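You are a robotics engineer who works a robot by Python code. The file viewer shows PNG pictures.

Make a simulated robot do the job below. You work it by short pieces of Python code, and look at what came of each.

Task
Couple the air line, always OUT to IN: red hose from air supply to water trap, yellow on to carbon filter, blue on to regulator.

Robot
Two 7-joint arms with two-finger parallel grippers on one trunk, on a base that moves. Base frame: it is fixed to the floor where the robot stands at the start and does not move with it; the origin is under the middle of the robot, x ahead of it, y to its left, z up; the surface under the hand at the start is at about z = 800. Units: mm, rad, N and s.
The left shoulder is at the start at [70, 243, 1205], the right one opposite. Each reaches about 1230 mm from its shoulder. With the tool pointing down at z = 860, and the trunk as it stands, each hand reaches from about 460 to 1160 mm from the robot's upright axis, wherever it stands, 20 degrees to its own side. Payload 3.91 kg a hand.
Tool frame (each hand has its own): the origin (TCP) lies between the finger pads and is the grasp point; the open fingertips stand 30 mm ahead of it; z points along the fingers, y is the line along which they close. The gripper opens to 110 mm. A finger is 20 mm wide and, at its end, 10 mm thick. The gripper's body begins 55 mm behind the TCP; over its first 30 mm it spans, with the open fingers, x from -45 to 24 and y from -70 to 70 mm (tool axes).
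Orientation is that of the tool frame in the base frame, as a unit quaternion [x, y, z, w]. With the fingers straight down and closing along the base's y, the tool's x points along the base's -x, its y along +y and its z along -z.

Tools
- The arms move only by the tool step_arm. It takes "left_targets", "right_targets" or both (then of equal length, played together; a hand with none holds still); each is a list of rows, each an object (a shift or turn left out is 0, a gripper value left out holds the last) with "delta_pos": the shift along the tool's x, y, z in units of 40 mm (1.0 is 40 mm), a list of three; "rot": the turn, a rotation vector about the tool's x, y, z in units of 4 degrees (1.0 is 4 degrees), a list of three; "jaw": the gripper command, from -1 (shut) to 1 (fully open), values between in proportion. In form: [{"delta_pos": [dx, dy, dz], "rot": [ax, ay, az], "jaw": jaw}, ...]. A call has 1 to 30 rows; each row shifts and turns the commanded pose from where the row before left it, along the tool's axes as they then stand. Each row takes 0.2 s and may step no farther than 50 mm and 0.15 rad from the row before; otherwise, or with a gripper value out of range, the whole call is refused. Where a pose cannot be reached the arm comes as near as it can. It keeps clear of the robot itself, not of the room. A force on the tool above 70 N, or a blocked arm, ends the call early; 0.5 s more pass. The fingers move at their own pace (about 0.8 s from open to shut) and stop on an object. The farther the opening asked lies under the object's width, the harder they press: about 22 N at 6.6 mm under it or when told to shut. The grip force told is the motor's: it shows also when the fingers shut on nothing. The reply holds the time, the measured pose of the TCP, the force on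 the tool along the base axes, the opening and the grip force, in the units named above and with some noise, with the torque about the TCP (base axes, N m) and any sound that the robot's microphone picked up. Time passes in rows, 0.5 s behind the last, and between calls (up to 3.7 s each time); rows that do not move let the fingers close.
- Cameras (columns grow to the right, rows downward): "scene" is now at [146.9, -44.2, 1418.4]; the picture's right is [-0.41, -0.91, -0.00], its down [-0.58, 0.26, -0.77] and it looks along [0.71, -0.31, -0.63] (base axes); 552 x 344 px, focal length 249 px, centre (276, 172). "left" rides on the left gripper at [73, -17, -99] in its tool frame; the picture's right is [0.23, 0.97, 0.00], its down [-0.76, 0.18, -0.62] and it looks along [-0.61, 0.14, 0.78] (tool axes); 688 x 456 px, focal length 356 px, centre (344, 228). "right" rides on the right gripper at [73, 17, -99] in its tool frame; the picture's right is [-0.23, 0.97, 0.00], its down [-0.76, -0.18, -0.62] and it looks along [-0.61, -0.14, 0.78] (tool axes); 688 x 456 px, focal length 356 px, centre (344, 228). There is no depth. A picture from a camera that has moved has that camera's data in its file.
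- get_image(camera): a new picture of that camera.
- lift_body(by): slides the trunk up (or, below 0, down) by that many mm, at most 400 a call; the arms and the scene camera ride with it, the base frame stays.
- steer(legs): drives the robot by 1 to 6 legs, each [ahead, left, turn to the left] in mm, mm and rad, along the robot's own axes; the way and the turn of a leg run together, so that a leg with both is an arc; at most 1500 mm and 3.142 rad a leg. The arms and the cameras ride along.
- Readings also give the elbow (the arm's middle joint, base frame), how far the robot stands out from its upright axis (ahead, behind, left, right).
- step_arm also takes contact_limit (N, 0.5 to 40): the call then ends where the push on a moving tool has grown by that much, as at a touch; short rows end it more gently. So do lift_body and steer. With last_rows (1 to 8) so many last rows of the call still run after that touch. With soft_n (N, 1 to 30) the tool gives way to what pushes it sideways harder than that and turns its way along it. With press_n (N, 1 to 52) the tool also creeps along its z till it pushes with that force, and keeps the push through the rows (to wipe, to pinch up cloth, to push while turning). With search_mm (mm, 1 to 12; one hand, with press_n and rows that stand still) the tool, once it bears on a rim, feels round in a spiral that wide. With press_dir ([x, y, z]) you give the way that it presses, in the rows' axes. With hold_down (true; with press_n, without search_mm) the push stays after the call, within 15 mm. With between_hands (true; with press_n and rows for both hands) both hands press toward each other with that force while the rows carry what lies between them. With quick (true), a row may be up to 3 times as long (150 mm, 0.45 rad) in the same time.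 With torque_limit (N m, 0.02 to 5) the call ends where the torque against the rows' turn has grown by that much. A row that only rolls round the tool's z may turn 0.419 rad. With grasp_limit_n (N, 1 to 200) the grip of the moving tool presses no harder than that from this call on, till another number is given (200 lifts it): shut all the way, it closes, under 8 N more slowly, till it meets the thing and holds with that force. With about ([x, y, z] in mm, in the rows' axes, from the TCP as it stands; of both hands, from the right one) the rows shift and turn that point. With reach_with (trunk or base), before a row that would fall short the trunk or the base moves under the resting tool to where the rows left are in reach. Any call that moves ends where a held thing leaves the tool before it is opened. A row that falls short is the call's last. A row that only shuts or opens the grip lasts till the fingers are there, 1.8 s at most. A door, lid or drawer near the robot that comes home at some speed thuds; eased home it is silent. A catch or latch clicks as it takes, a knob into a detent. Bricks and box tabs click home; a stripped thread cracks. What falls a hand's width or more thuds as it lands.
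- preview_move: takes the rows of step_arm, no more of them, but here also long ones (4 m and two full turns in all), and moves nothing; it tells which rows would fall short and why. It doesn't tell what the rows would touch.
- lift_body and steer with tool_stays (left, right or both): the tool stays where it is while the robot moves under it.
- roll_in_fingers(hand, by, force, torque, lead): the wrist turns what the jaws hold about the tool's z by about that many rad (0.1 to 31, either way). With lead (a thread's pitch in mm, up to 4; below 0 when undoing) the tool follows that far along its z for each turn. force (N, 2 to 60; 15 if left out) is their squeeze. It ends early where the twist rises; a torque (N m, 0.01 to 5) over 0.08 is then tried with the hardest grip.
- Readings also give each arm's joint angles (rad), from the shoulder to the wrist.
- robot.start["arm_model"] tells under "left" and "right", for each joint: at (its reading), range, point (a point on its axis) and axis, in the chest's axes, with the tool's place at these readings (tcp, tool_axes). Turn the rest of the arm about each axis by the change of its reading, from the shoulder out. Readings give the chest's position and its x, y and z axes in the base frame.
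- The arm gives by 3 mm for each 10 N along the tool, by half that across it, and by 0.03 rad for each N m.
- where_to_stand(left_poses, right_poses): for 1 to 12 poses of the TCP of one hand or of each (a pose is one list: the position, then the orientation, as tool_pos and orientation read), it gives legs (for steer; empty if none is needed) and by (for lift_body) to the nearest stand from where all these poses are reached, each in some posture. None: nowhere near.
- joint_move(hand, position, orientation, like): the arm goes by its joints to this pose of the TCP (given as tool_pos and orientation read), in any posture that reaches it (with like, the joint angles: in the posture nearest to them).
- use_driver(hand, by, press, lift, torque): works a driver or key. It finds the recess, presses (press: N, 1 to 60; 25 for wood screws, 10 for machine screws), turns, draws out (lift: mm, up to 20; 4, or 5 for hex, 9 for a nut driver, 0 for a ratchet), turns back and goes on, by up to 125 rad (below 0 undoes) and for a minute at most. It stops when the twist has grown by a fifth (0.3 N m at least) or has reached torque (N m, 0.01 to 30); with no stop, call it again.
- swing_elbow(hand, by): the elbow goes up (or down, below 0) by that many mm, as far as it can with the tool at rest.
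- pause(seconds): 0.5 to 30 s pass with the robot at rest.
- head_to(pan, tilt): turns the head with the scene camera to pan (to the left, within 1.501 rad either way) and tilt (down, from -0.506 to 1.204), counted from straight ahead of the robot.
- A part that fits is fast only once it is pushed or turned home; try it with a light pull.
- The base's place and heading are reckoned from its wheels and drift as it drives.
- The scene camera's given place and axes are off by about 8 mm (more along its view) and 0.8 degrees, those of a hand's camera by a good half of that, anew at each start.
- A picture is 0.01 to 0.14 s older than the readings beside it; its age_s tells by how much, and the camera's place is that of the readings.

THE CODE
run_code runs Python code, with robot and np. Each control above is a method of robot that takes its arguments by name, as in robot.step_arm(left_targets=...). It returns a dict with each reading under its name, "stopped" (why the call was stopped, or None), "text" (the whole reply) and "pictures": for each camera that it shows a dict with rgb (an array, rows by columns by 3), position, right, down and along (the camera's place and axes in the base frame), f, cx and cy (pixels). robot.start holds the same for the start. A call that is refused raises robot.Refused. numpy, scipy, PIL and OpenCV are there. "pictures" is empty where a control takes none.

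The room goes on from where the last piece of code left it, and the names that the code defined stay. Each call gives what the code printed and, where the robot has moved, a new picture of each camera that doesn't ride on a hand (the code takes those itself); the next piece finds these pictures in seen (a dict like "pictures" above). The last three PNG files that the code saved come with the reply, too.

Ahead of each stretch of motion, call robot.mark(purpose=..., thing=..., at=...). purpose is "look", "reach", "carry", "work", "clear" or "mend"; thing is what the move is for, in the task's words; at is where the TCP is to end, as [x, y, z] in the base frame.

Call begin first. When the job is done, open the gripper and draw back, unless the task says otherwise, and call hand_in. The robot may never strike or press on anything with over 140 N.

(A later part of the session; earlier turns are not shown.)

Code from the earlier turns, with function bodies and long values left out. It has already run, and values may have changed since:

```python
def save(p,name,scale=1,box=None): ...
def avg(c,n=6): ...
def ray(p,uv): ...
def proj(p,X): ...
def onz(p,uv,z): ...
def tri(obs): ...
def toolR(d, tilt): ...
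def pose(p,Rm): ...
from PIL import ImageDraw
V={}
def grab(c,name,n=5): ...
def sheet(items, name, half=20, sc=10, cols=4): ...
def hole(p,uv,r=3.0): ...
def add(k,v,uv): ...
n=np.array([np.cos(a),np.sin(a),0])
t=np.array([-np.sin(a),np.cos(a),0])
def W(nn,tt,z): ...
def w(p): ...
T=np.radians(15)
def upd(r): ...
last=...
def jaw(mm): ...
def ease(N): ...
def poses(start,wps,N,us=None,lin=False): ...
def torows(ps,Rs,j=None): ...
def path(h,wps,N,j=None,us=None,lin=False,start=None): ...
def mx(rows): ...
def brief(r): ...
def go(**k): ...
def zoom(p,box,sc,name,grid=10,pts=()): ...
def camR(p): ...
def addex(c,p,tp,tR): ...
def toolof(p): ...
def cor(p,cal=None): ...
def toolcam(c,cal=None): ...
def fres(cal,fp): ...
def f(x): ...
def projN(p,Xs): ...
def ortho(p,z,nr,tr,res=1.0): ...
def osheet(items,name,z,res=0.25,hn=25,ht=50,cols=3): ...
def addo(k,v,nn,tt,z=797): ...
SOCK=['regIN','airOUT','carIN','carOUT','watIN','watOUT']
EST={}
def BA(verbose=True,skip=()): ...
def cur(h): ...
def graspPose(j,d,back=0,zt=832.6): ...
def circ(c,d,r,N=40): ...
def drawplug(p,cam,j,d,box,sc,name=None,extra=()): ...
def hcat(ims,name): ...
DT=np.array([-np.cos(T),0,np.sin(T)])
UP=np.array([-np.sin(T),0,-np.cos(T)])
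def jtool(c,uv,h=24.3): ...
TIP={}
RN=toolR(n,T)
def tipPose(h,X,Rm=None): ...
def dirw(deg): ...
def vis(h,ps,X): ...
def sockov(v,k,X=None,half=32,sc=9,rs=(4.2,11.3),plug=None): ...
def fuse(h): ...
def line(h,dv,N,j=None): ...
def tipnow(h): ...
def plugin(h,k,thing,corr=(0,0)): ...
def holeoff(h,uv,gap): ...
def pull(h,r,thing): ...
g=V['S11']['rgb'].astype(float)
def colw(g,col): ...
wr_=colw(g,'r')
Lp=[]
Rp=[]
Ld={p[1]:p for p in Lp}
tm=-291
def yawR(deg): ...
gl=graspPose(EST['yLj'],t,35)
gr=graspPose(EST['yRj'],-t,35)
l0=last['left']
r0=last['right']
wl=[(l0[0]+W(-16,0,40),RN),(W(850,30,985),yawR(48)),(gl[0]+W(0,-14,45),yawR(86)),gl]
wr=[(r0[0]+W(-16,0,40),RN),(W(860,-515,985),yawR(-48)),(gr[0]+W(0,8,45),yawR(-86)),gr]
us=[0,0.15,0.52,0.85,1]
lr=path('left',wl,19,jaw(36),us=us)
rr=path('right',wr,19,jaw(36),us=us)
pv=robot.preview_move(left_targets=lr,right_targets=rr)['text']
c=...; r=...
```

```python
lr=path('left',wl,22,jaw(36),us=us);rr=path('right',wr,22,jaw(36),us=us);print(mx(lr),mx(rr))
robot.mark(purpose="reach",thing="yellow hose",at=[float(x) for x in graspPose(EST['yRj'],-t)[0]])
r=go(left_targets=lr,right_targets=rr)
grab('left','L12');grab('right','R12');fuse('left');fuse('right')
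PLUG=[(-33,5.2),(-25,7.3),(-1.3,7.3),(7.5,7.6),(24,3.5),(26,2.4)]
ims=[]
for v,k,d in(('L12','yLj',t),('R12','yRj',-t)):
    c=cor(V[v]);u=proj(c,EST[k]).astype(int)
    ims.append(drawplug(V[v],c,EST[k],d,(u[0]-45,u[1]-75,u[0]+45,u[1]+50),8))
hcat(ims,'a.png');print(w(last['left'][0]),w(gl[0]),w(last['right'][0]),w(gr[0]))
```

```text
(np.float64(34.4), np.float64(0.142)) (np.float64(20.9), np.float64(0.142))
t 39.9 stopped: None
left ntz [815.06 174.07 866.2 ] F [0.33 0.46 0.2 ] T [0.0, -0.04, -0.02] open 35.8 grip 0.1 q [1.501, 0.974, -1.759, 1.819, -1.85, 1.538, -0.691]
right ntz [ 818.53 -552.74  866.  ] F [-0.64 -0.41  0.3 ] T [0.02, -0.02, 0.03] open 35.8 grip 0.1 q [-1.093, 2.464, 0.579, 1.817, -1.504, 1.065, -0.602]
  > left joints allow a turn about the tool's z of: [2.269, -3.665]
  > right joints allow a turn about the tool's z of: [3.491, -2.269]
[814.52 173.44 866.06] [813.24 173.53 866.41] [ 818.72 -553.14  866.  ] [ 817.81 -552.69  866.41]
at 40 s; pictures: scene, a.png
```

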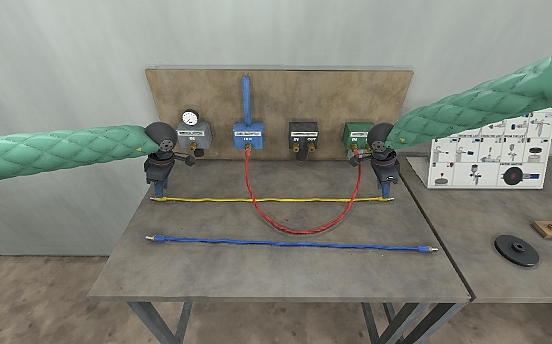

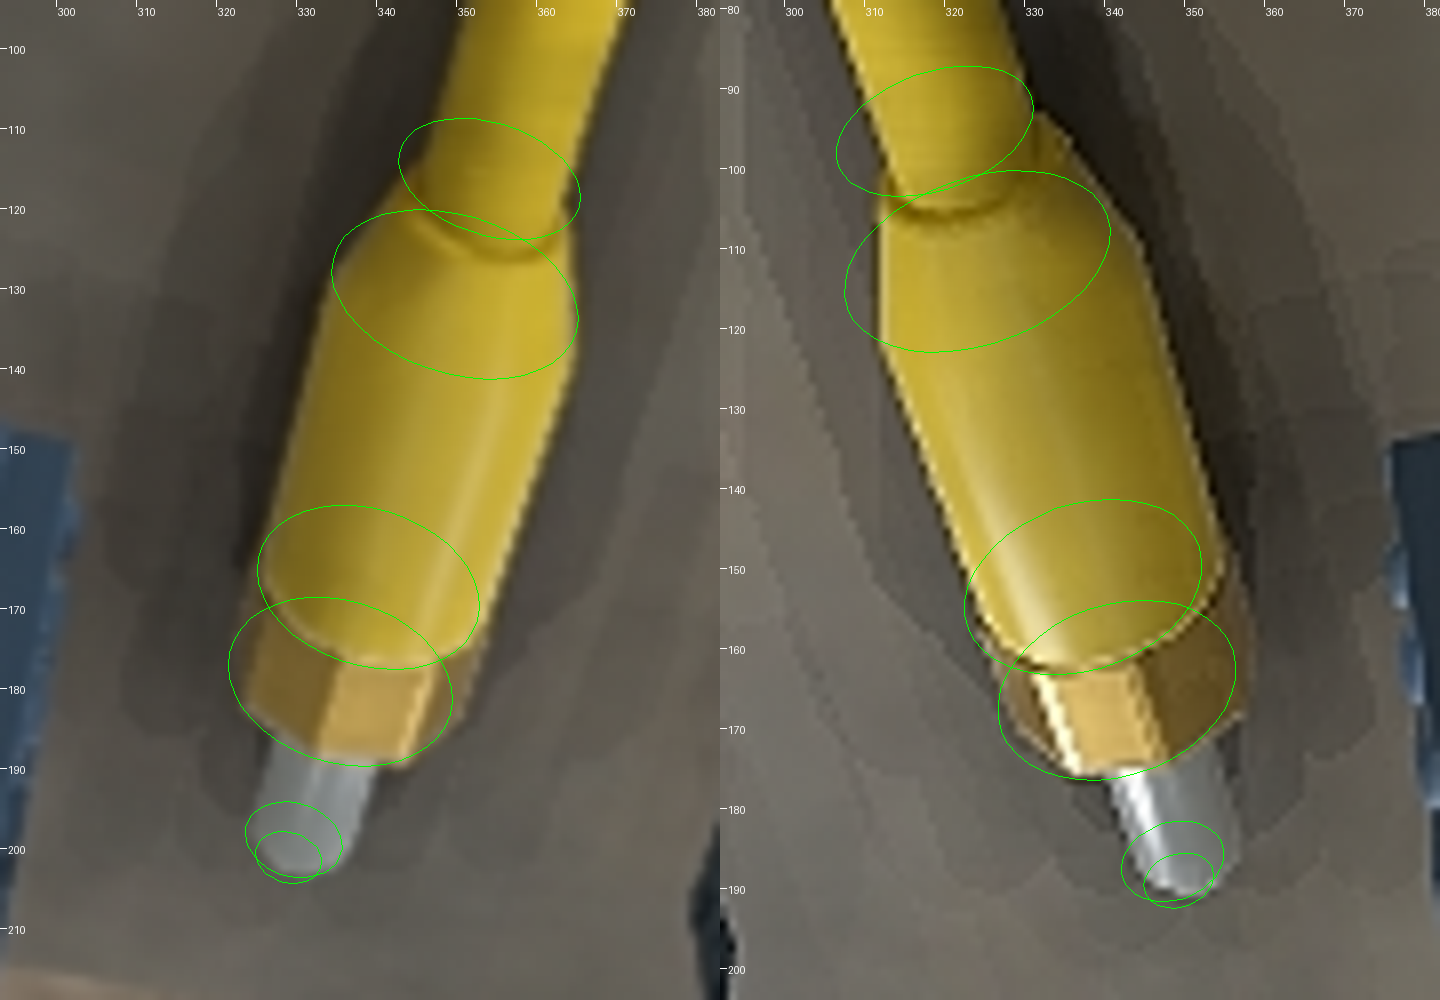

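```python
def grasp(js,thing):
    rows={}
    for h,(v,uv,d) in js.items():
        tp,tR=last[h];o,dd=ray(toolcam(h),uv);o=tp+tR@o;dd=tR@dd;j=o+dd*(807.8-o[2])/dd[2]
        g=graspPose(j-1.0*d,d,0,832.3);print(h,'junction',w(j),'tcp',w(g[0]))
        rows[h+'_targets']=path(h,[g],5,[None,None,None,jaw(30),None])+[{'jaw':-1}]
    robot.mark(purpose="reach",thing=thing,at=[float(x) for x in g[0]])
    return go(**rows)
r=grasp({'left':('L12',(339.7,167.3),t),'right':('R12',(339.2,152),-t)},"yellow hose")
grab('left','L13');grab('right','R13');print(w(fuse('left')[0]),w(fuse('right')[0]))
def held(v,sc=8):
    h=V[v]['cam'];box=(305,135,385,260) if h=='left' else (290,125,370,250)
    return drawplug(V[v],toolcam(h),TIP[h]-26*DT,DT,box,sc)
hcat([held('L13'),held('R13')],'a.png');hcat([held('L5'),held('R5')],'b.png')
```

```text
left junction [813.42 202.1  807.8 ] tcp [813.42 181.59 832.3 ]
right junction [ 818.43 -580.22  807.8 ] tcp [ 818.43 -559.71  832.3 ]
t 41.9 stopped: None
left ntz [814.26 182.86 832.8 ] F [-0.48  0.42  0.4 ] T [-0.01, 0.01, -0.01] open 13.8 grip 22.1 q [1.461, 0.976, -1.768, 1.801, -1.881, 1.496, -0.686]
right ntz [ 817.17 -558.97  833.1 ] F [ 0.22 -1.89  0.9 ] T [-0.01, 0.02, -0.03] open 13.5 grip 21.7 q [-1.136, 2.464, 0.567, 1.798, -1.531, 1.014, -0.593]
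  > left joints allow a turn about the tool's z of: [2.269, -3.665]
  > right joints allow a turn about the tool's z of: [3.491, -2.269]
[813.11 182.85 832.77] [ 817.13 -559.76  832.81]
at 42 s; pictures: scene, a.png, b.png
```

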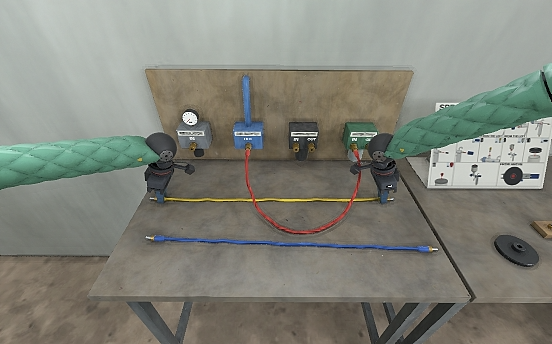

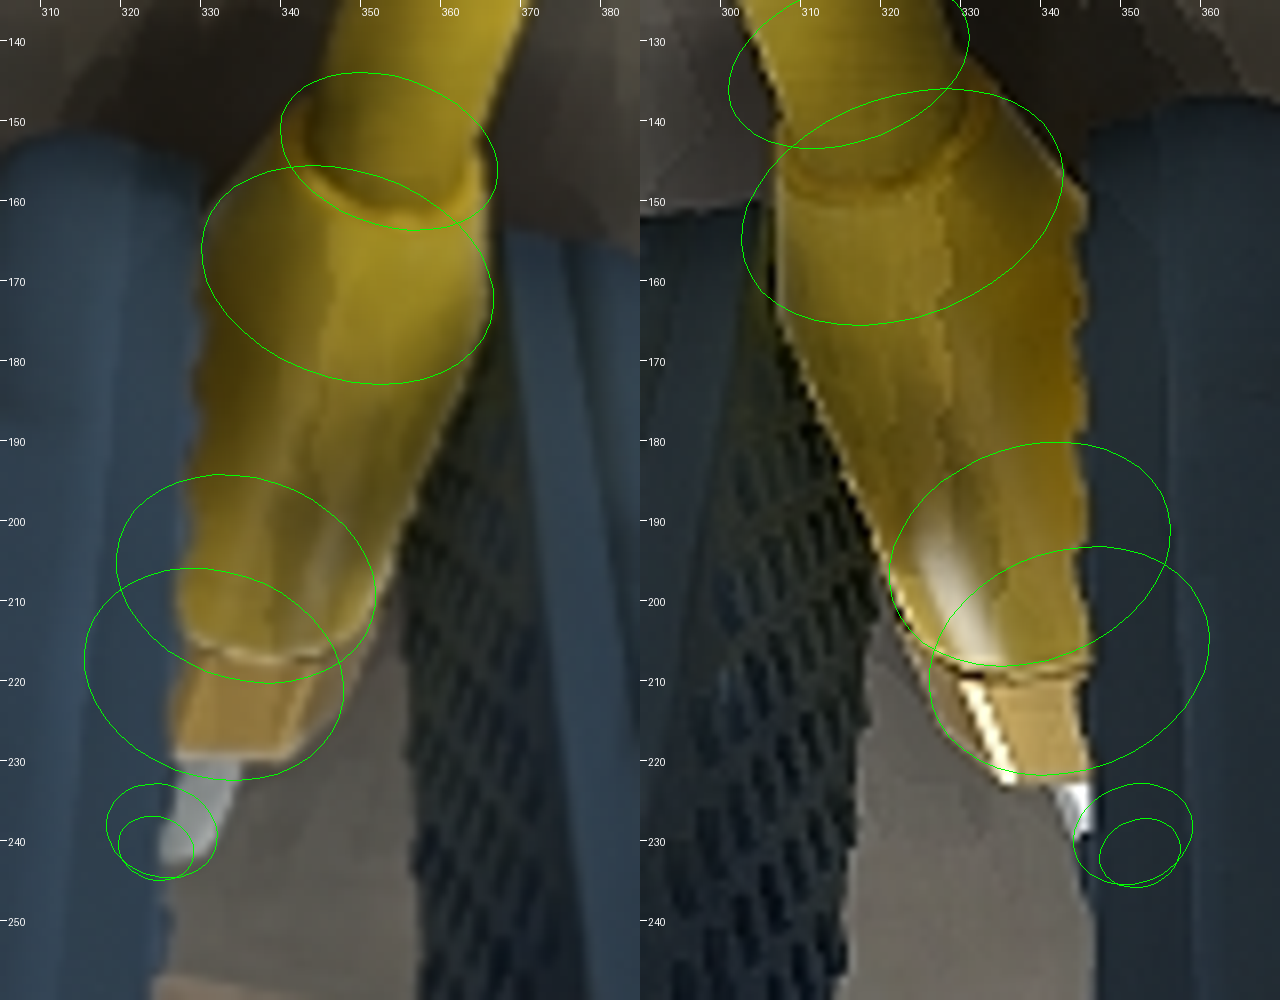

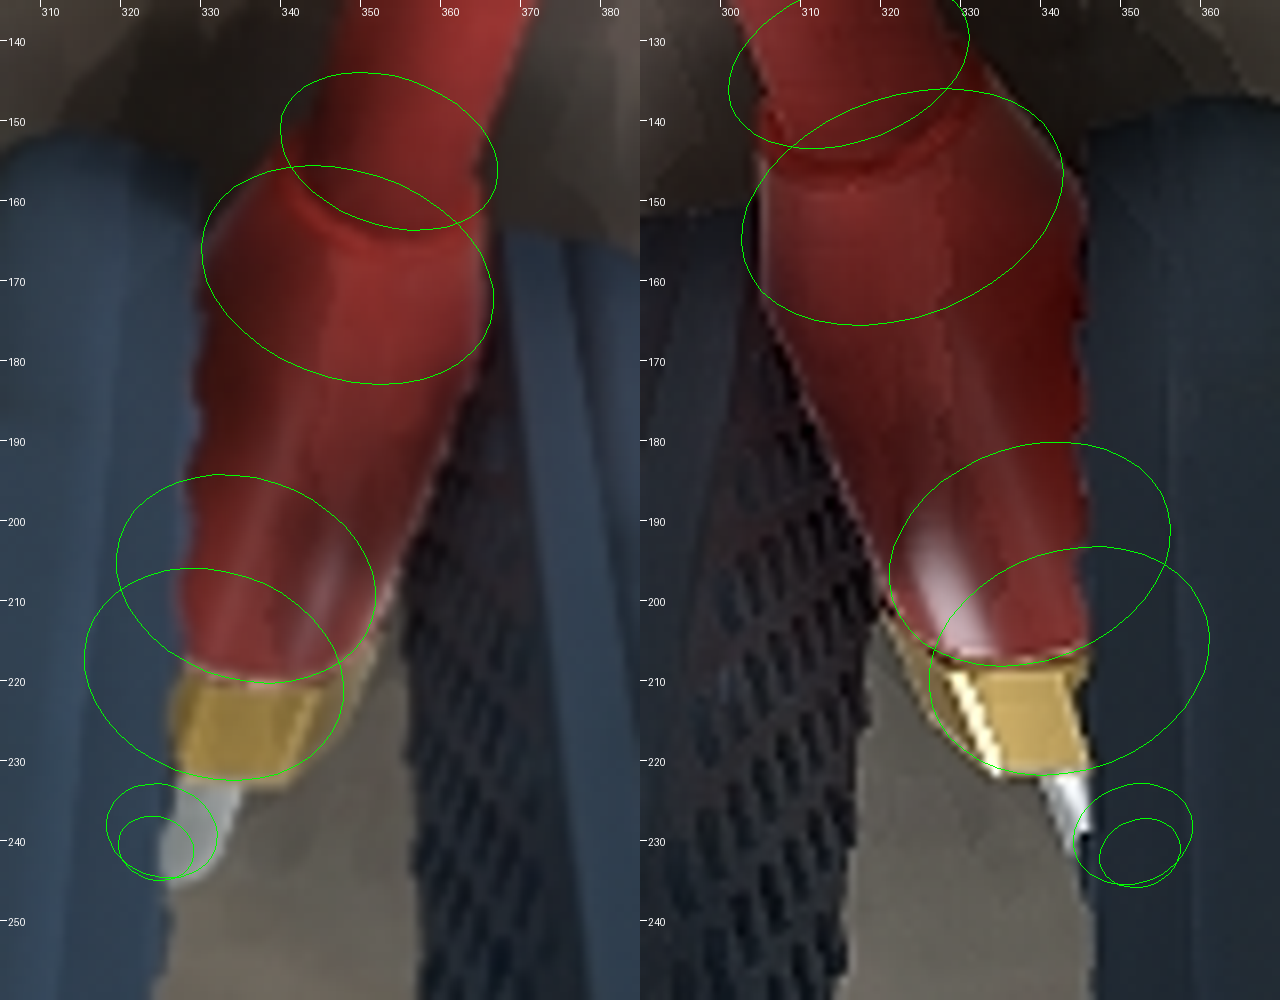

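```python
TIPR={k:v.copy() for k,v in TIP.items()}
for c,uv,h in(('left',(337,206.2),25.1),('right',(341,197.2),24.9)):
    j=jtool(c,uv,h);print(c,j,j@DT);j[1]=0;TIP[c]=j+26*DT
l0=last['left'];r0=last['right']
def off(p,d): return (p[0]+W(*d),p[1])
wl=[off(l0,(-30,-1.5,25)),off(l0,(-130,-2,50)),off(l0,(-215,-2,68))]
wr=[off(r0,(-30,1.5,25)),off(r0,(-130,2,50)),off(r0,(-219,2,68))]
us=[0,0.17,0.62,1]
lr=path('left',wl,12,us=us);rr=path('right',wr,12,us=us);print(mx(lr),mx(rr))
pv=robot.preview_move(left_targets=lr,right_targets=rr)['text'];print(pv)
if pv.startswith('every row'):
    robot.mark(purpose="carry",thing="yellow hose, out from under the red loop",at=[float(x) for x in wr[-1][0]])
    r=go(left_targets=lr,right_targets=rr)
    grab('left','L14');grab('right','R14');grab('scene','S14');fuse('left');fuse('right')
    hcat([held('L14'),held('R14')],'a.png');save(V['S14'],'s.png',4,(100,80,460,310))
```

```text
left [-13.52   0.47  29.61] 20.725331522063364
right [-13.78   0.32  29.47] 20.94096308106748
(np.float64(27.0), np.float64(0.0)) (np.float64(27.0), np.float64(0.0))
every row is in reach
t 44.7 stopped: None
left ntz [598.22 179.85 901.7 ] F [ 0.2   0.03 -0.3 ] T [-0.01, 0.01, 0.0] open 13.8 grip 21.8 q [1.503, 1.26, -1.766, 2.32, -1.897, 1.621, -0.478]
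right ntz [ 599.48 -555.37  901.3 ] F [0.17 1.35 0.2 ] T [0.0, 0.02, -0.04] open 13.5 grip 21.8 q [-0.859, 2.264, 0.414, 2.327, -1.724, 1.108, -0.304]
  > left joints allow a turn about the tool's z of: [2.443, -3.491]
  > right joints allow a turn about the tool's z of: [3.316, -2.618]
at 45 s; pictures: scene, a.png, s.png
```

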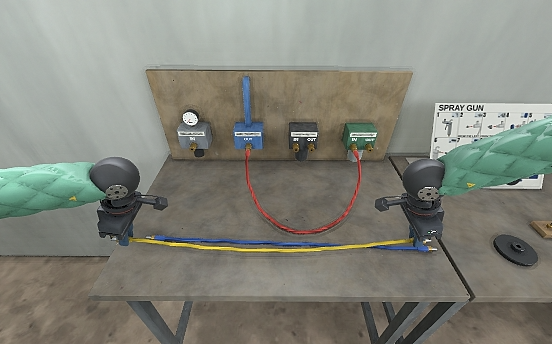

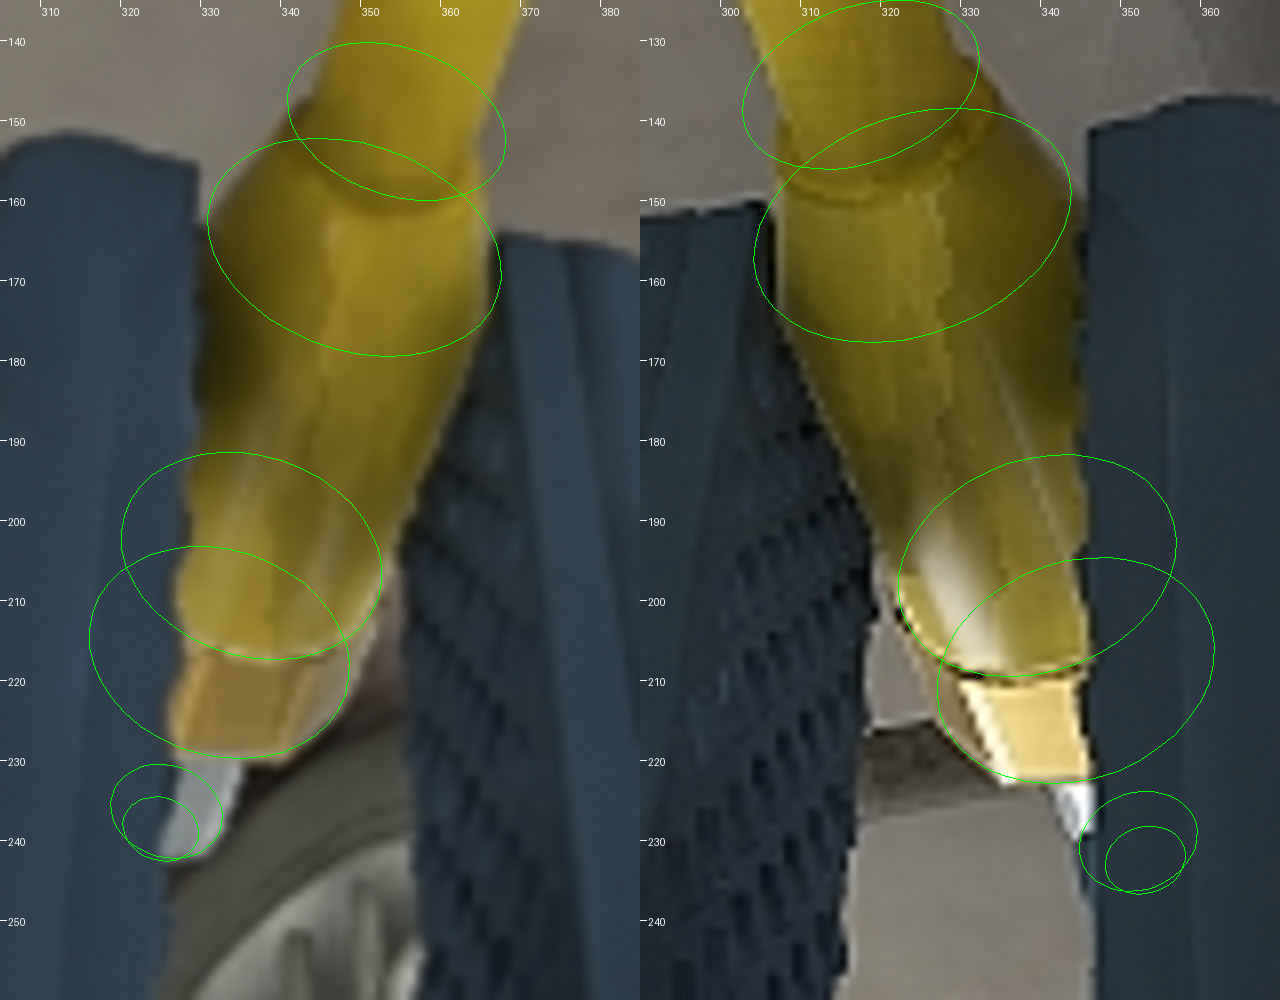

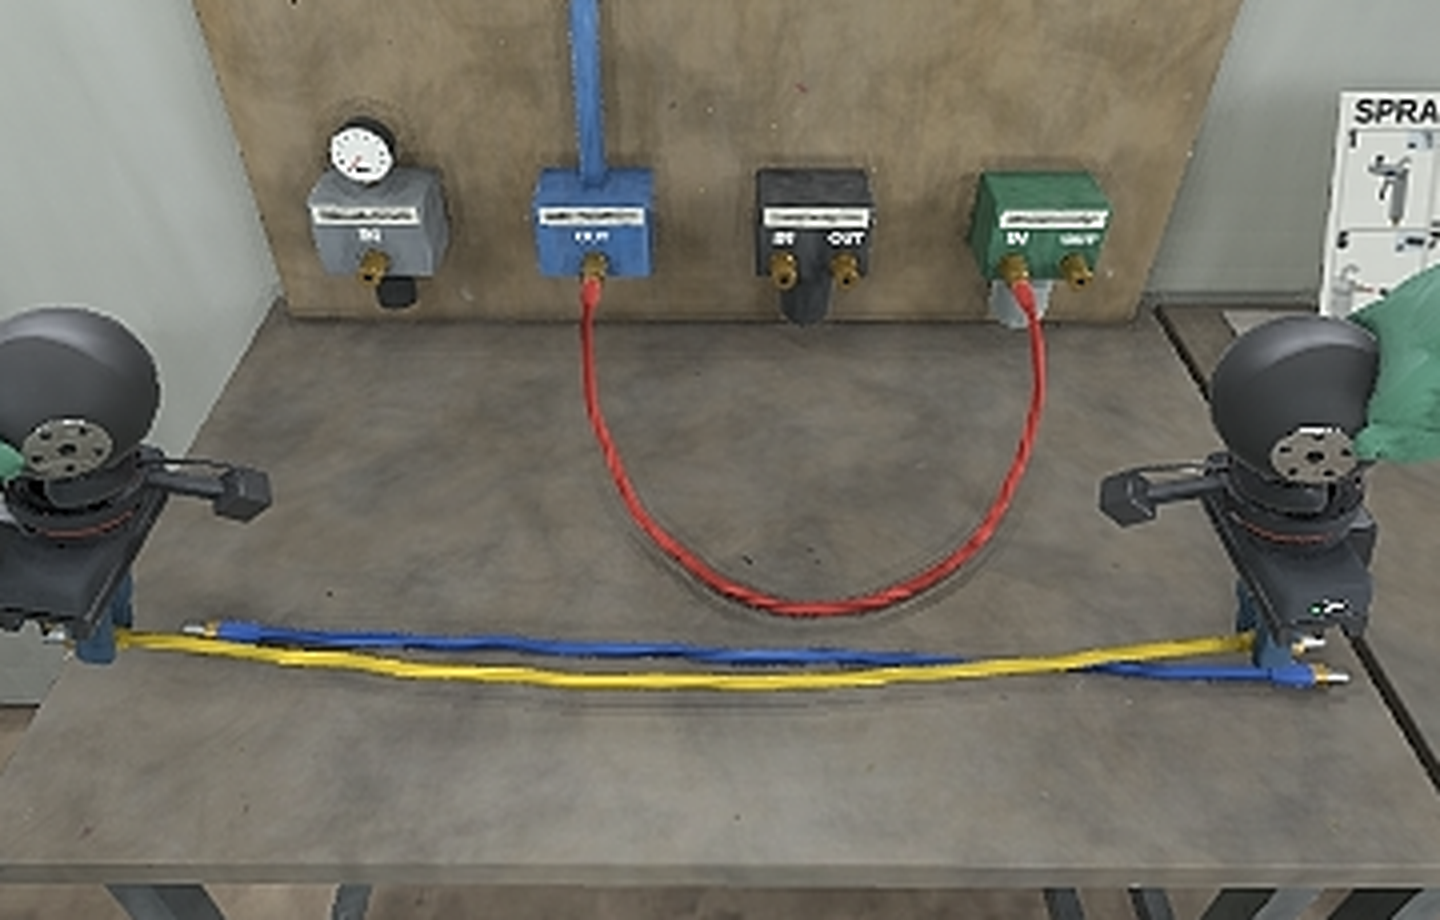

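```python
pl=tipPose('left',EST['carIN']+W(-58,50,20),yawR(8));pr=tipPose('right',EST['watOUT']+W(-58,-42,20),yawR(-8))
print(vis('left',pl,EST['carIN']),vis('right',pr,EST['watOUT']))
wl=[(W(652,160,975),yawR(84)),(W(768,10,1000),yawR(50)),pl]
wr=[(W(652,-556,975),yawR(-84)),(W(768,-568,1000),yawR(-50)),pr]
us=[0,0.2,0.58,1]
lr=path('left',wl,23,us=us);rr=path('right',wr,23,us=us);print(mx(lr),mx(rr))
pv=robot.preview_move(left_targets=lr,right_targets=rr)['text'];print(pv)
if pv.startswith('every row'):
    robot.mark(purpose="carry",thing="yellow hose",at=[float(x) for x in pr[0]])
    r=go(left_targets=lr,right_targets=rr)
    grab('left','L15');grab('right','R15');grab('scene','S15');fuse('left');fuse('right')
    hcat([held('L15'),held('R15')],'a.png');save(V['S15'],'s.png',4,(100,80,460,310))
    hcat([sockov('L15','carIN',rs=(4.1,10.5)),sockov('R15','watOUT',rs=(4.1,10.5))],'b.png')
```

```text
[221.99 240.89] [449.69 238.71]
(np.float64(35.7), np.float64(0.105)) (np.float64(22.1), np.float64(0.105))
every row is in reach
t 51.0 stopped: None
left ntz [ 847.78 -226.81  958.3 ] F [-0.1   0.59 -0.8 ] T [-0.01, -0.04, 0.03] open 13.8 grip 21.9 q [1.592, 0.443, -1.693, 1.768, -1.848, 1.431, -1.644]
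right ntz [ 848.01 -575.36  959.2 ] F [-0.45  0.23 -0.6 ] T [-0.03, -0.01, -0.02] open 13.5 grip 22.4 q [-0.939, 2.292, 0.606, 1.885, -1.564, 0.883, -2.075]
  > left joints allow a turn about the tool's z of: [1.396, -5.061]
  > right joints allow a turn about the tool's z of: [5.061, -0.873]
at 51 s; pictures: scene, a.png, s.png, b.png
```

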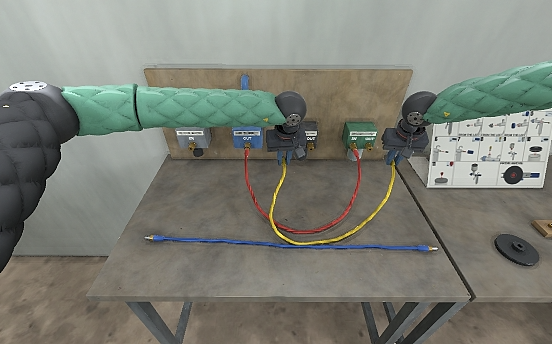

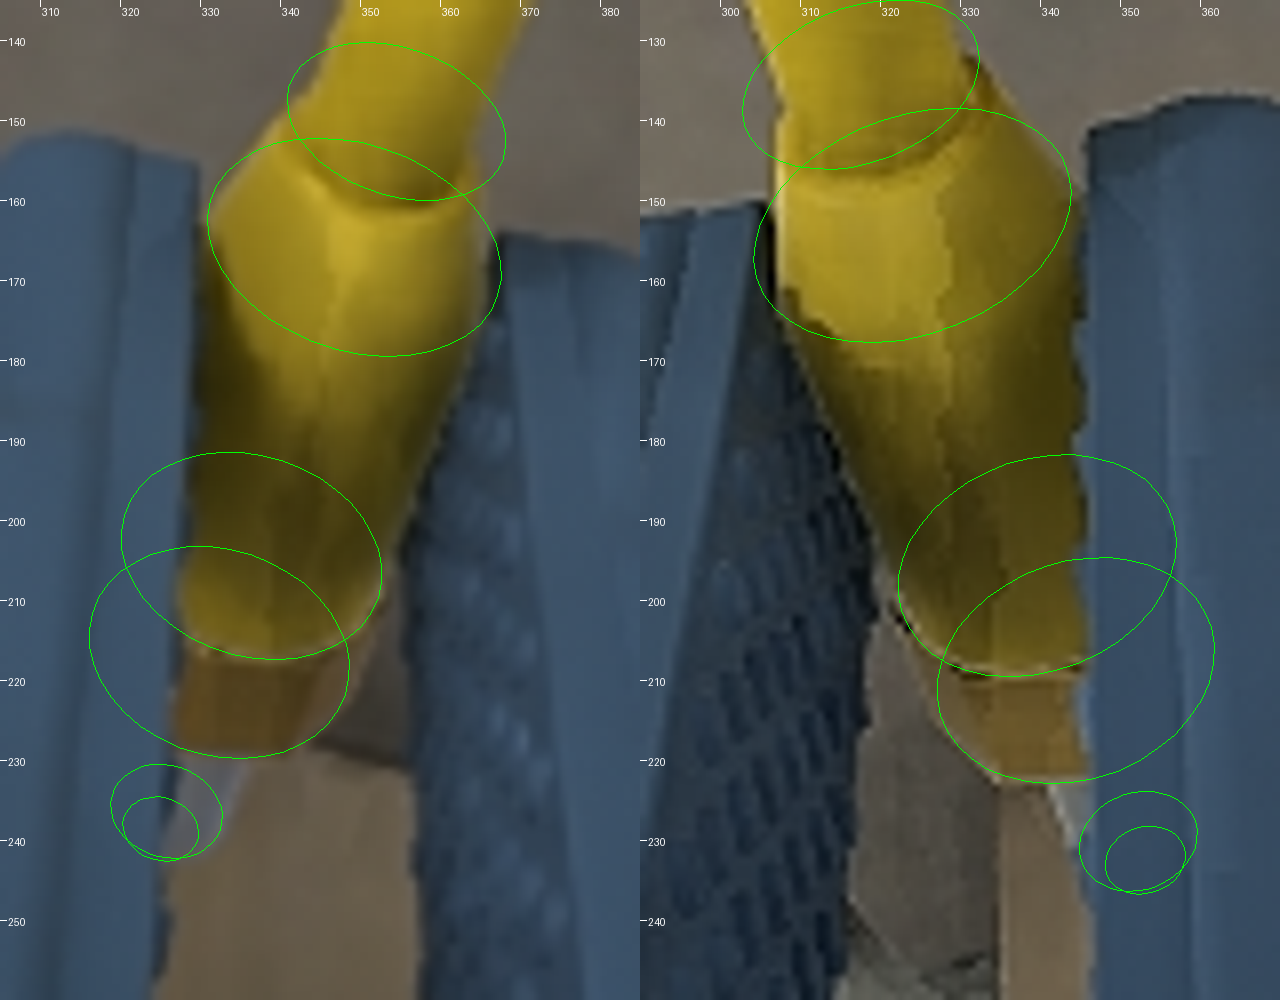

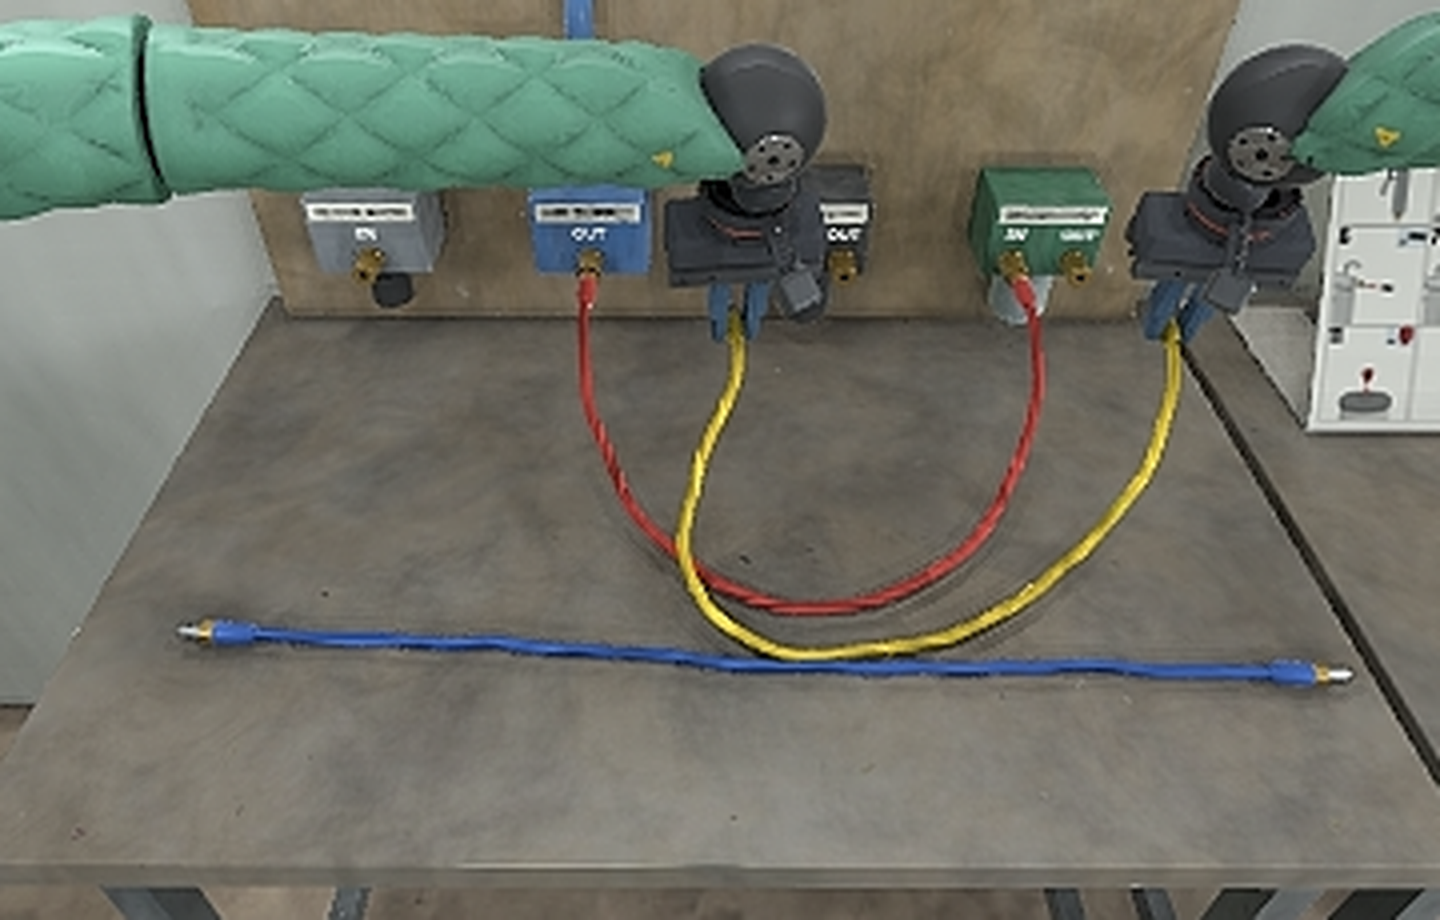

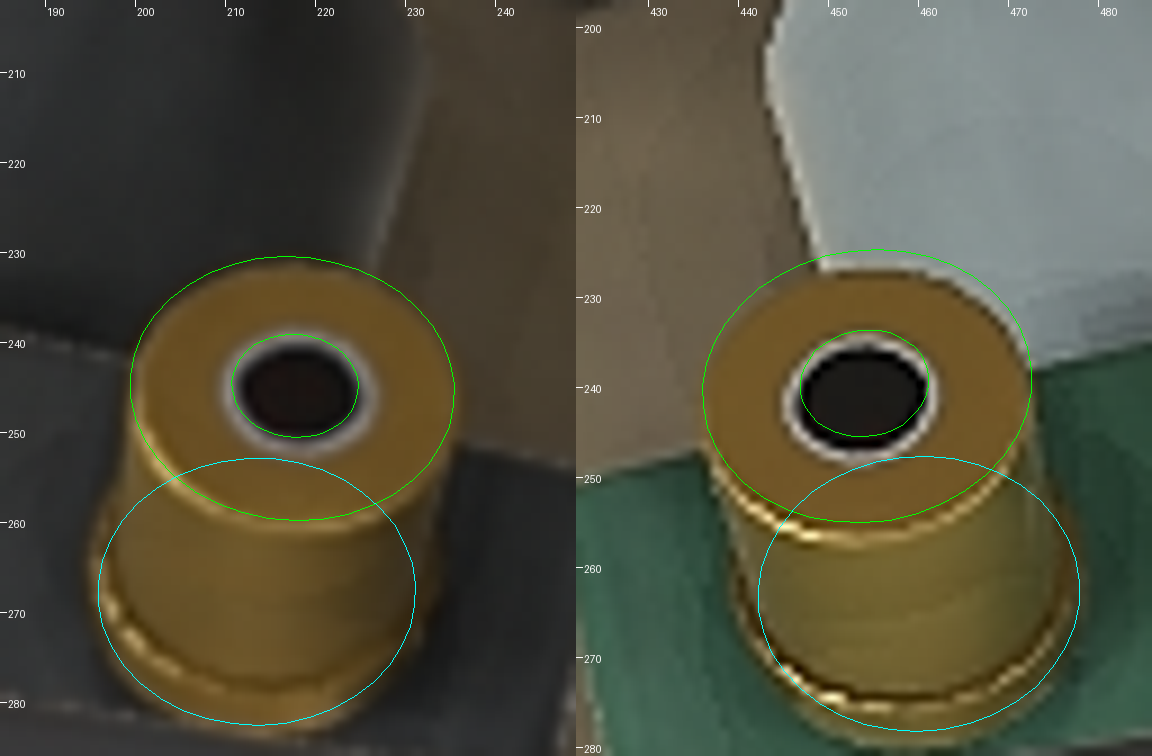

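```python
SN=952.5
def holeW(h,uv):
    tp,tR=last[h];o,d=ray(toolcam(h),uv);o=tp+tR@o;d=tR@d
    return o+d*(SN-o@n)/(d@n)
HL=holeW('left',hole(V['L15'],(218.3,245.5),7.5));HR=holeW('right',hole(V['R15'],(453.6,241.3),7.5))
print(w(HL),w(HR))
for k in SOCK: EST[k]=W(SN,w(EST[k])[1],916.3)
EST['carIN']=(EST['carIN']+2*HL)/3;EST['watOUT']=(EST['watOUT']+2*HR)/3
def preins(kl,kr,thing,tag):
    pl=tipPose('left',EST[kl]-8*n);pr=tipPose('right',EST[kr]-8*n)
    wl=[(pl[0]+W(-16,5,2),RN),pl];wr=[(pr[0]+W(-16,-5,2),RN),pr]
    lr=path('left',wl,7);rr=path('right',wr,7);print(mx(lr),mx(rr))
    robot.mark(purpose="carry",thing=thing,at=[float(x) for x in pr[0]])
    r=go(left_targets=lr,right_targets=rr)
    grab('left','L'+tag);grab('right','R'+tag)
    print('tips',tipnow('left'),tipnow('right'),'holes',w(EST[kl]),w(EST[kr]))
def ideal(v,gap,dy=0,dz=0,sc=11):
    h=V[v]['cam'];tc=toolcam(h);X=TIP[h]+gap*DT+dy*np.array([0,1.,0])+dz*UP
    box=(300,205,360,285) if h=='left' else (315,198,375,278)
    im=zoom(V[v],box,sc,None);dr=ImageDraw.Draw(im)
    for c_,r_,col in((X,4.1,(0,255,0)),(X,10.5,(0,255,0)),(TIP[h]-18.5*DT,7.6,(255,0,255)),(TIP[h]-2*DT,3.5,(255,0,255))):
        uv=projN(tc,circ(c_,DT,r_))[0];dr.line([tuple(q) for q in (uv-box[:2])*sc],fill=col)
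    return im
preins('carIN','watOUT',"yellow hose",'16')
hcat([ideal('L16',8),ideal('R16',8)],'a.png')
```

```text
[ 952.5  -271.05  916.02] [ 952.5  -538.79  916.67]
(np.float64(14.5), np.float64(0.036)) (np.float64(13.3), np.float64(0.039))
t 52.7 stopped: None
left ntz [ 898.23 -270.97  943.5 ] F [ 0.15 -0.28 -1.1 ] T [0.0, 0.02, 0.0] open 13.8 grip 21.8 q [1.566, 0.347, -1.691, 1.602, -1.843, 1.368, -1.838]
right ntz [ 896.84 -537.29  942.2 ] F [ 0.24  0.95 -0.1 ] T [0.0, -0.02, 0.0] open 13.5 grip 21.9 q [-1.042, 2.377, 0.675, 1.766, -1.496, 0.841, -2.255]
  > left joints allow a turn about the tool's z of: [1.047, -5.411]
  > right joints allow a turn about the tool's z of: [5.236, -0.698]
tips [ 944.35 -270.62  917.16] [ 943.84 -537.58  916.77] holes [ 952.5  -271.12  916.11] [ 952.5  -538.6   916.55]
at 53 s; pictures: scene, a.png
```

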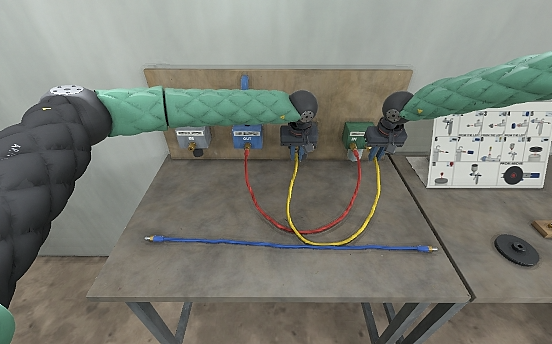

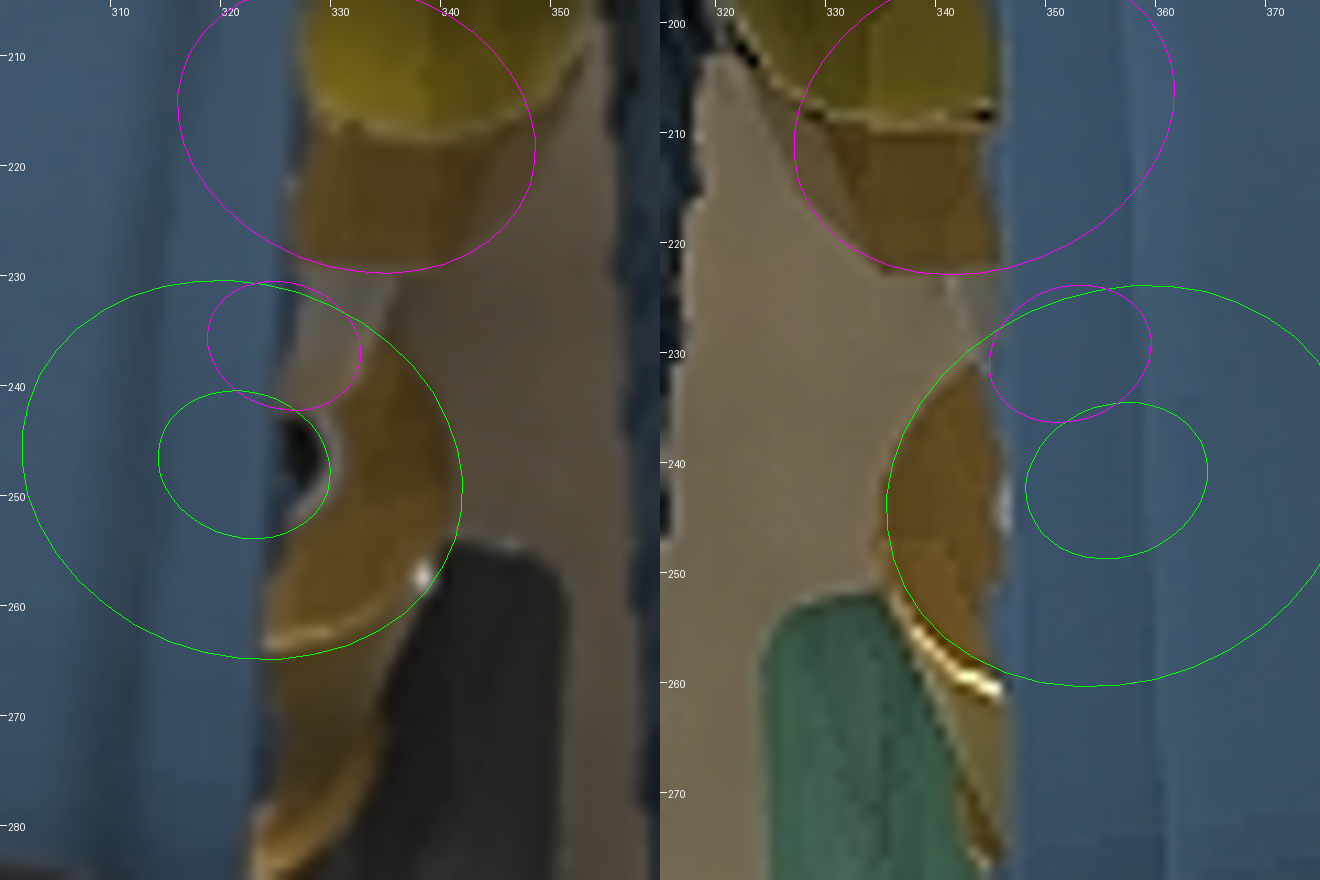

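```python
def plugin(h,k,thing,corr=(0,0)):
    robot.mark(purpose="work",thing=thing,at=[float(x) for x in tipPose(h,EST[k]+18*n)[0]])
    tp=w(last[h][0]+last[h][1]@TIP[h])
    rows=line(h,W(3,*corr),1)+line(h,W(SN+6-tp[0]-3,0,0),3)
    r=go(**{h+'_targets':rows},contact_limit=9)
    tp=tipnow(h);print('tip',tp)
    if r['stopped'] and tp[0]<SN+3.5: print('ON RIM?');return False
    r=go(**{h+'_targets':line(h,W(SN+26-tp[0],0,0),6)},contact_limit=32)
    print('tip',tipnow(h))
    if 'snap' not in r['text']: print('NO SNAP');return False
    r=pull(h,r,thing);return w(np.array(r[h+'_ft_force']))[0]>5
ok=plugin('right','watOUT',"yellow hose into water trap OUT",corr=(-0.6,0.2));print(ok)
grab('right','R17');grab('left','L17');hcat([ideal('L17',8),ideal('R17',-18 if ok else 0)],'a.png')
```

```text
t 53.9 stopped: None
left ntz [ 897.94 -271.63  943.6 ] F [-0.43  0.13 -0.7 ] T [-0.02, 0.02, 0.01] open 13.8 grip 22.2 q [1.566, 0.347, -1.691, 1.602, -1.843, 1.368, -1.838]
right ntz [ 910.57 -538.67  942.  ] F [-5.71  0.74  1.7 ] T [0.02, 0.05, -0.02] open 13.5 grip 22.1 q [-1.056, 2.393, 0.686, 1.728, -1.471, 0.843, -2.285]
  > right joints allow a turn about the tool's z of: [5.411, -0.698]
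tip [ 957.9  -538.96  916.96]
t 55.5 stopped: None
left ntz [ 897.67 -271.87  943.7 ] F [0.31 0.56 0.6 ] T [-0.03, 0.0, 0.02] open 13.8 grip 22.6 q [1.564, 0.346, -1.691, 1.595, -1.841, 1.367, -1.841]
right ntz [ 926.6  -537.43  942.5 ] F [-24.05  -0.6    1.6 ] T [0.09, 0.67, -0.03] open 13.8 grip 22.0 q [-1.082, 2.417, 0.702, 1.669, -1.417, 0.862, -2.339]
  > right joints allow a turn about the tool's z of: [5.411, -0.524]
  > heard: snap
tip [ 972.28 -538.06  916.66]
t 56.5 stopped: None
left ntz [ 899.61 -270.73  943.3 ] F [-0.41  0.03  0.  ] T [0.0, -0.03, 0.01] open 13.8 grip 22.0 q [1.567, 0.347, -1.691, 1.604, -1.843, 1.368, -1.836]
right ntz [ 924.97 -538.01  941.3 ] F [ 4.41 -0.25 -0.9 ] T [0.01, 0.09, -0.02] open 13.6 grip 21.9 q [-1.068, 2.409, 0.689, 1.695, -1.45, 0.841, -2.307]
  > right joints allow a turn about the tool's z of: [5.411, -0.698]
tip [ 971.37 -538.25  916.36]
False
at 57 s; pictures: scene, a.png
```

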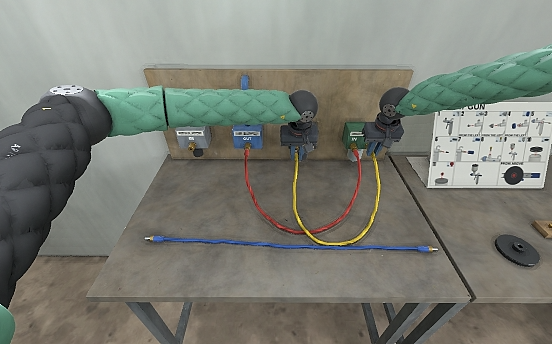

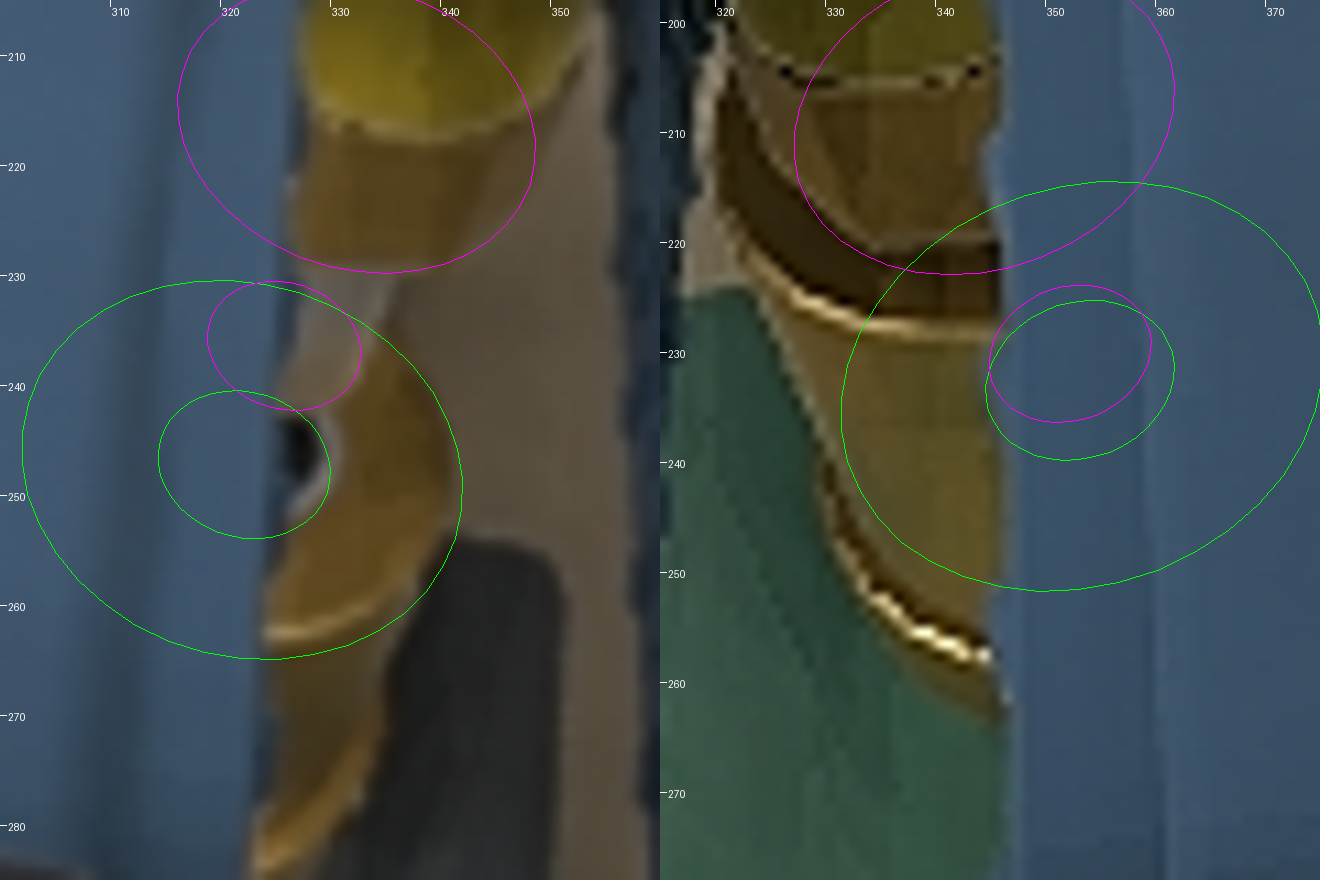

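```python
r=go(right_targets=line('right',W(-2.2,0,0),1)+[{},{}]);print(tipnow('right'))
def pull(h,r,thing):
    F=w(np.array(r[h+'_ft_force']))
    robot.mark(purpose="work",thing=thing+", light pull",at=[float(x) for x in last[h][0]-3*n])
    r=go(**{h+'_targets':line(h,W(min(F[0],0)/(3.4 if h=='left' else 2.9)-3.6,0,0),3)+[{},{}]});print('tip',tipnow(h));return r
def letgo(h,thing):
    robot.mark(purpose="clear",thing=thing,at=[float(x) for x in last[h][0]])
    return go(**{h+'_targets':line(h,W(2,0,0),1,jaw(34))})
if w(np.array(r['right_ft_force']))[0]>7:
    letgo('right',"yellow hose");fuse('left')
    ok=plugin('left','carIN',"yellow hose into carbon filter IN",corr=(-0.6,-0.9));print(ok)
    grab('right','R18');grab('left','L18');hcat([ideal('L18',-18 if ok else 0),ideal('R18',-18)],'a.png')
```

```text
t 57.2 stopped: None
left ntz [ 899.44 -270.96  943.2 ] F [-0.99  0.44  0.1 ] T [-0.01, -0.03, 0.02] open 13.8 grip 22.3 q [1.567, 0.349, -1.691, 1.607, -1.843, 1.37, -1.833]
right ntz [ 924.85 -537.32  942.1 ] F [14.89  0.75 -2.  ] T [0.01, -0.24, -0.01] open 13.6 grip 22.4 q [-1.061, 2.405, 0.686, 1.703, -1.466, 0.831, -2.293]
  > right joints allow a turn about the tool's z of: [5.411, -0.698]
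[ 972.42 -537.55  917.12]
t 58.3 stopped: None
left ntz [ 897.42 -271.    942.4 ] F [-1.27  0.29 -0.6 ] T [0.01, -0.01, 0.0] open 13.8 grip 22.4 q [1.566, 0.347, -1.691, 1.604, -1.843, 1.368, -1.836]
right ntz [ 923.46 -538.07  941.6 ] F [-0.12  0.08  0.  ] T [0.03, 0.0, 0.0] open 33.5 grip 0.1 q [-1.063, 2.41, 0.684, 1.702, -1.459, 0.84, -2.297]
  > right joints allow a turn about the tool's z of: [5.411, -0.698]
t 59.5 stopped: None
left ntz [ 910.53 -271.08  943.5 ] F [-5.6   2.48  1.4 ] T [0.14, 0.09, 0.15] open 13.8 grip 22.3 q [1.564, 0.333, -1.689, 1.562, -1.834, 1.367, -1.862]
right ntz [ 922.97 -538.16  941.9 ] F [ 0.77 -0.37  0.  ] T [0.02, -0.01, 0.01] open 33.5 grip 0.1 q [-1.065, 2.41, 0.684, 1.7, -1.457, 0.84, -2.299]
  > left joints allow a turn about the tool's z of: [1.047, -5.411]
tip [ 957.28 -270.46  917.85]
t 60.9 stopped: None
left ntz [ 926.64 -271.54  942.8 ] F [-29.37   7.31   0.8 ] T [0.29, 0.7, 0.2] open 13.9 grip 22.4 q [1.56, 0.318, -1.684, 1.504, -1.808, 1.368, -1.909]
right ntz [ 922.68 -537.09  942.4 ] F [ 0.54  0.4  -0.9 ] T [-0.03, 0.02, -0.03] open 33.5 grip 0.1 q [-1.068, 2.412, 0.686, 1.695, -1.454, 0.84, -2.302]
  > left joints allow a turn about the tool's z of: [1.047, -5.411]
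  > heard: snap
tip [ 972.17 -271.38  916.12]
t 62.1 stopped: None
left ntz [ 926.05 -271.03  941.8 ] F [12.19  2.31  0.  ] T [0.03, -0.18, 0.06] open 13.7 grip 21.6 q [1.564, 0.33, -1.688, 1.538, -1.841, 1.354, -1.881]
right ntz [ 922.85 -538.07  941.6 ] F [-0.43  0.13  0.5 ] T [0.01, -0.01, 0.02] open 33.5 grip 0.0 q [-1.061, 2.409, 0.684, 1.703, -1.459, 0.84, -2.295]
  > left joints allow a turn about the tool's z of: [1.047, -5.411]
tip [ 971.7  -271.21  917.32]
True
at 62 s; pictures: scene, a.png
```

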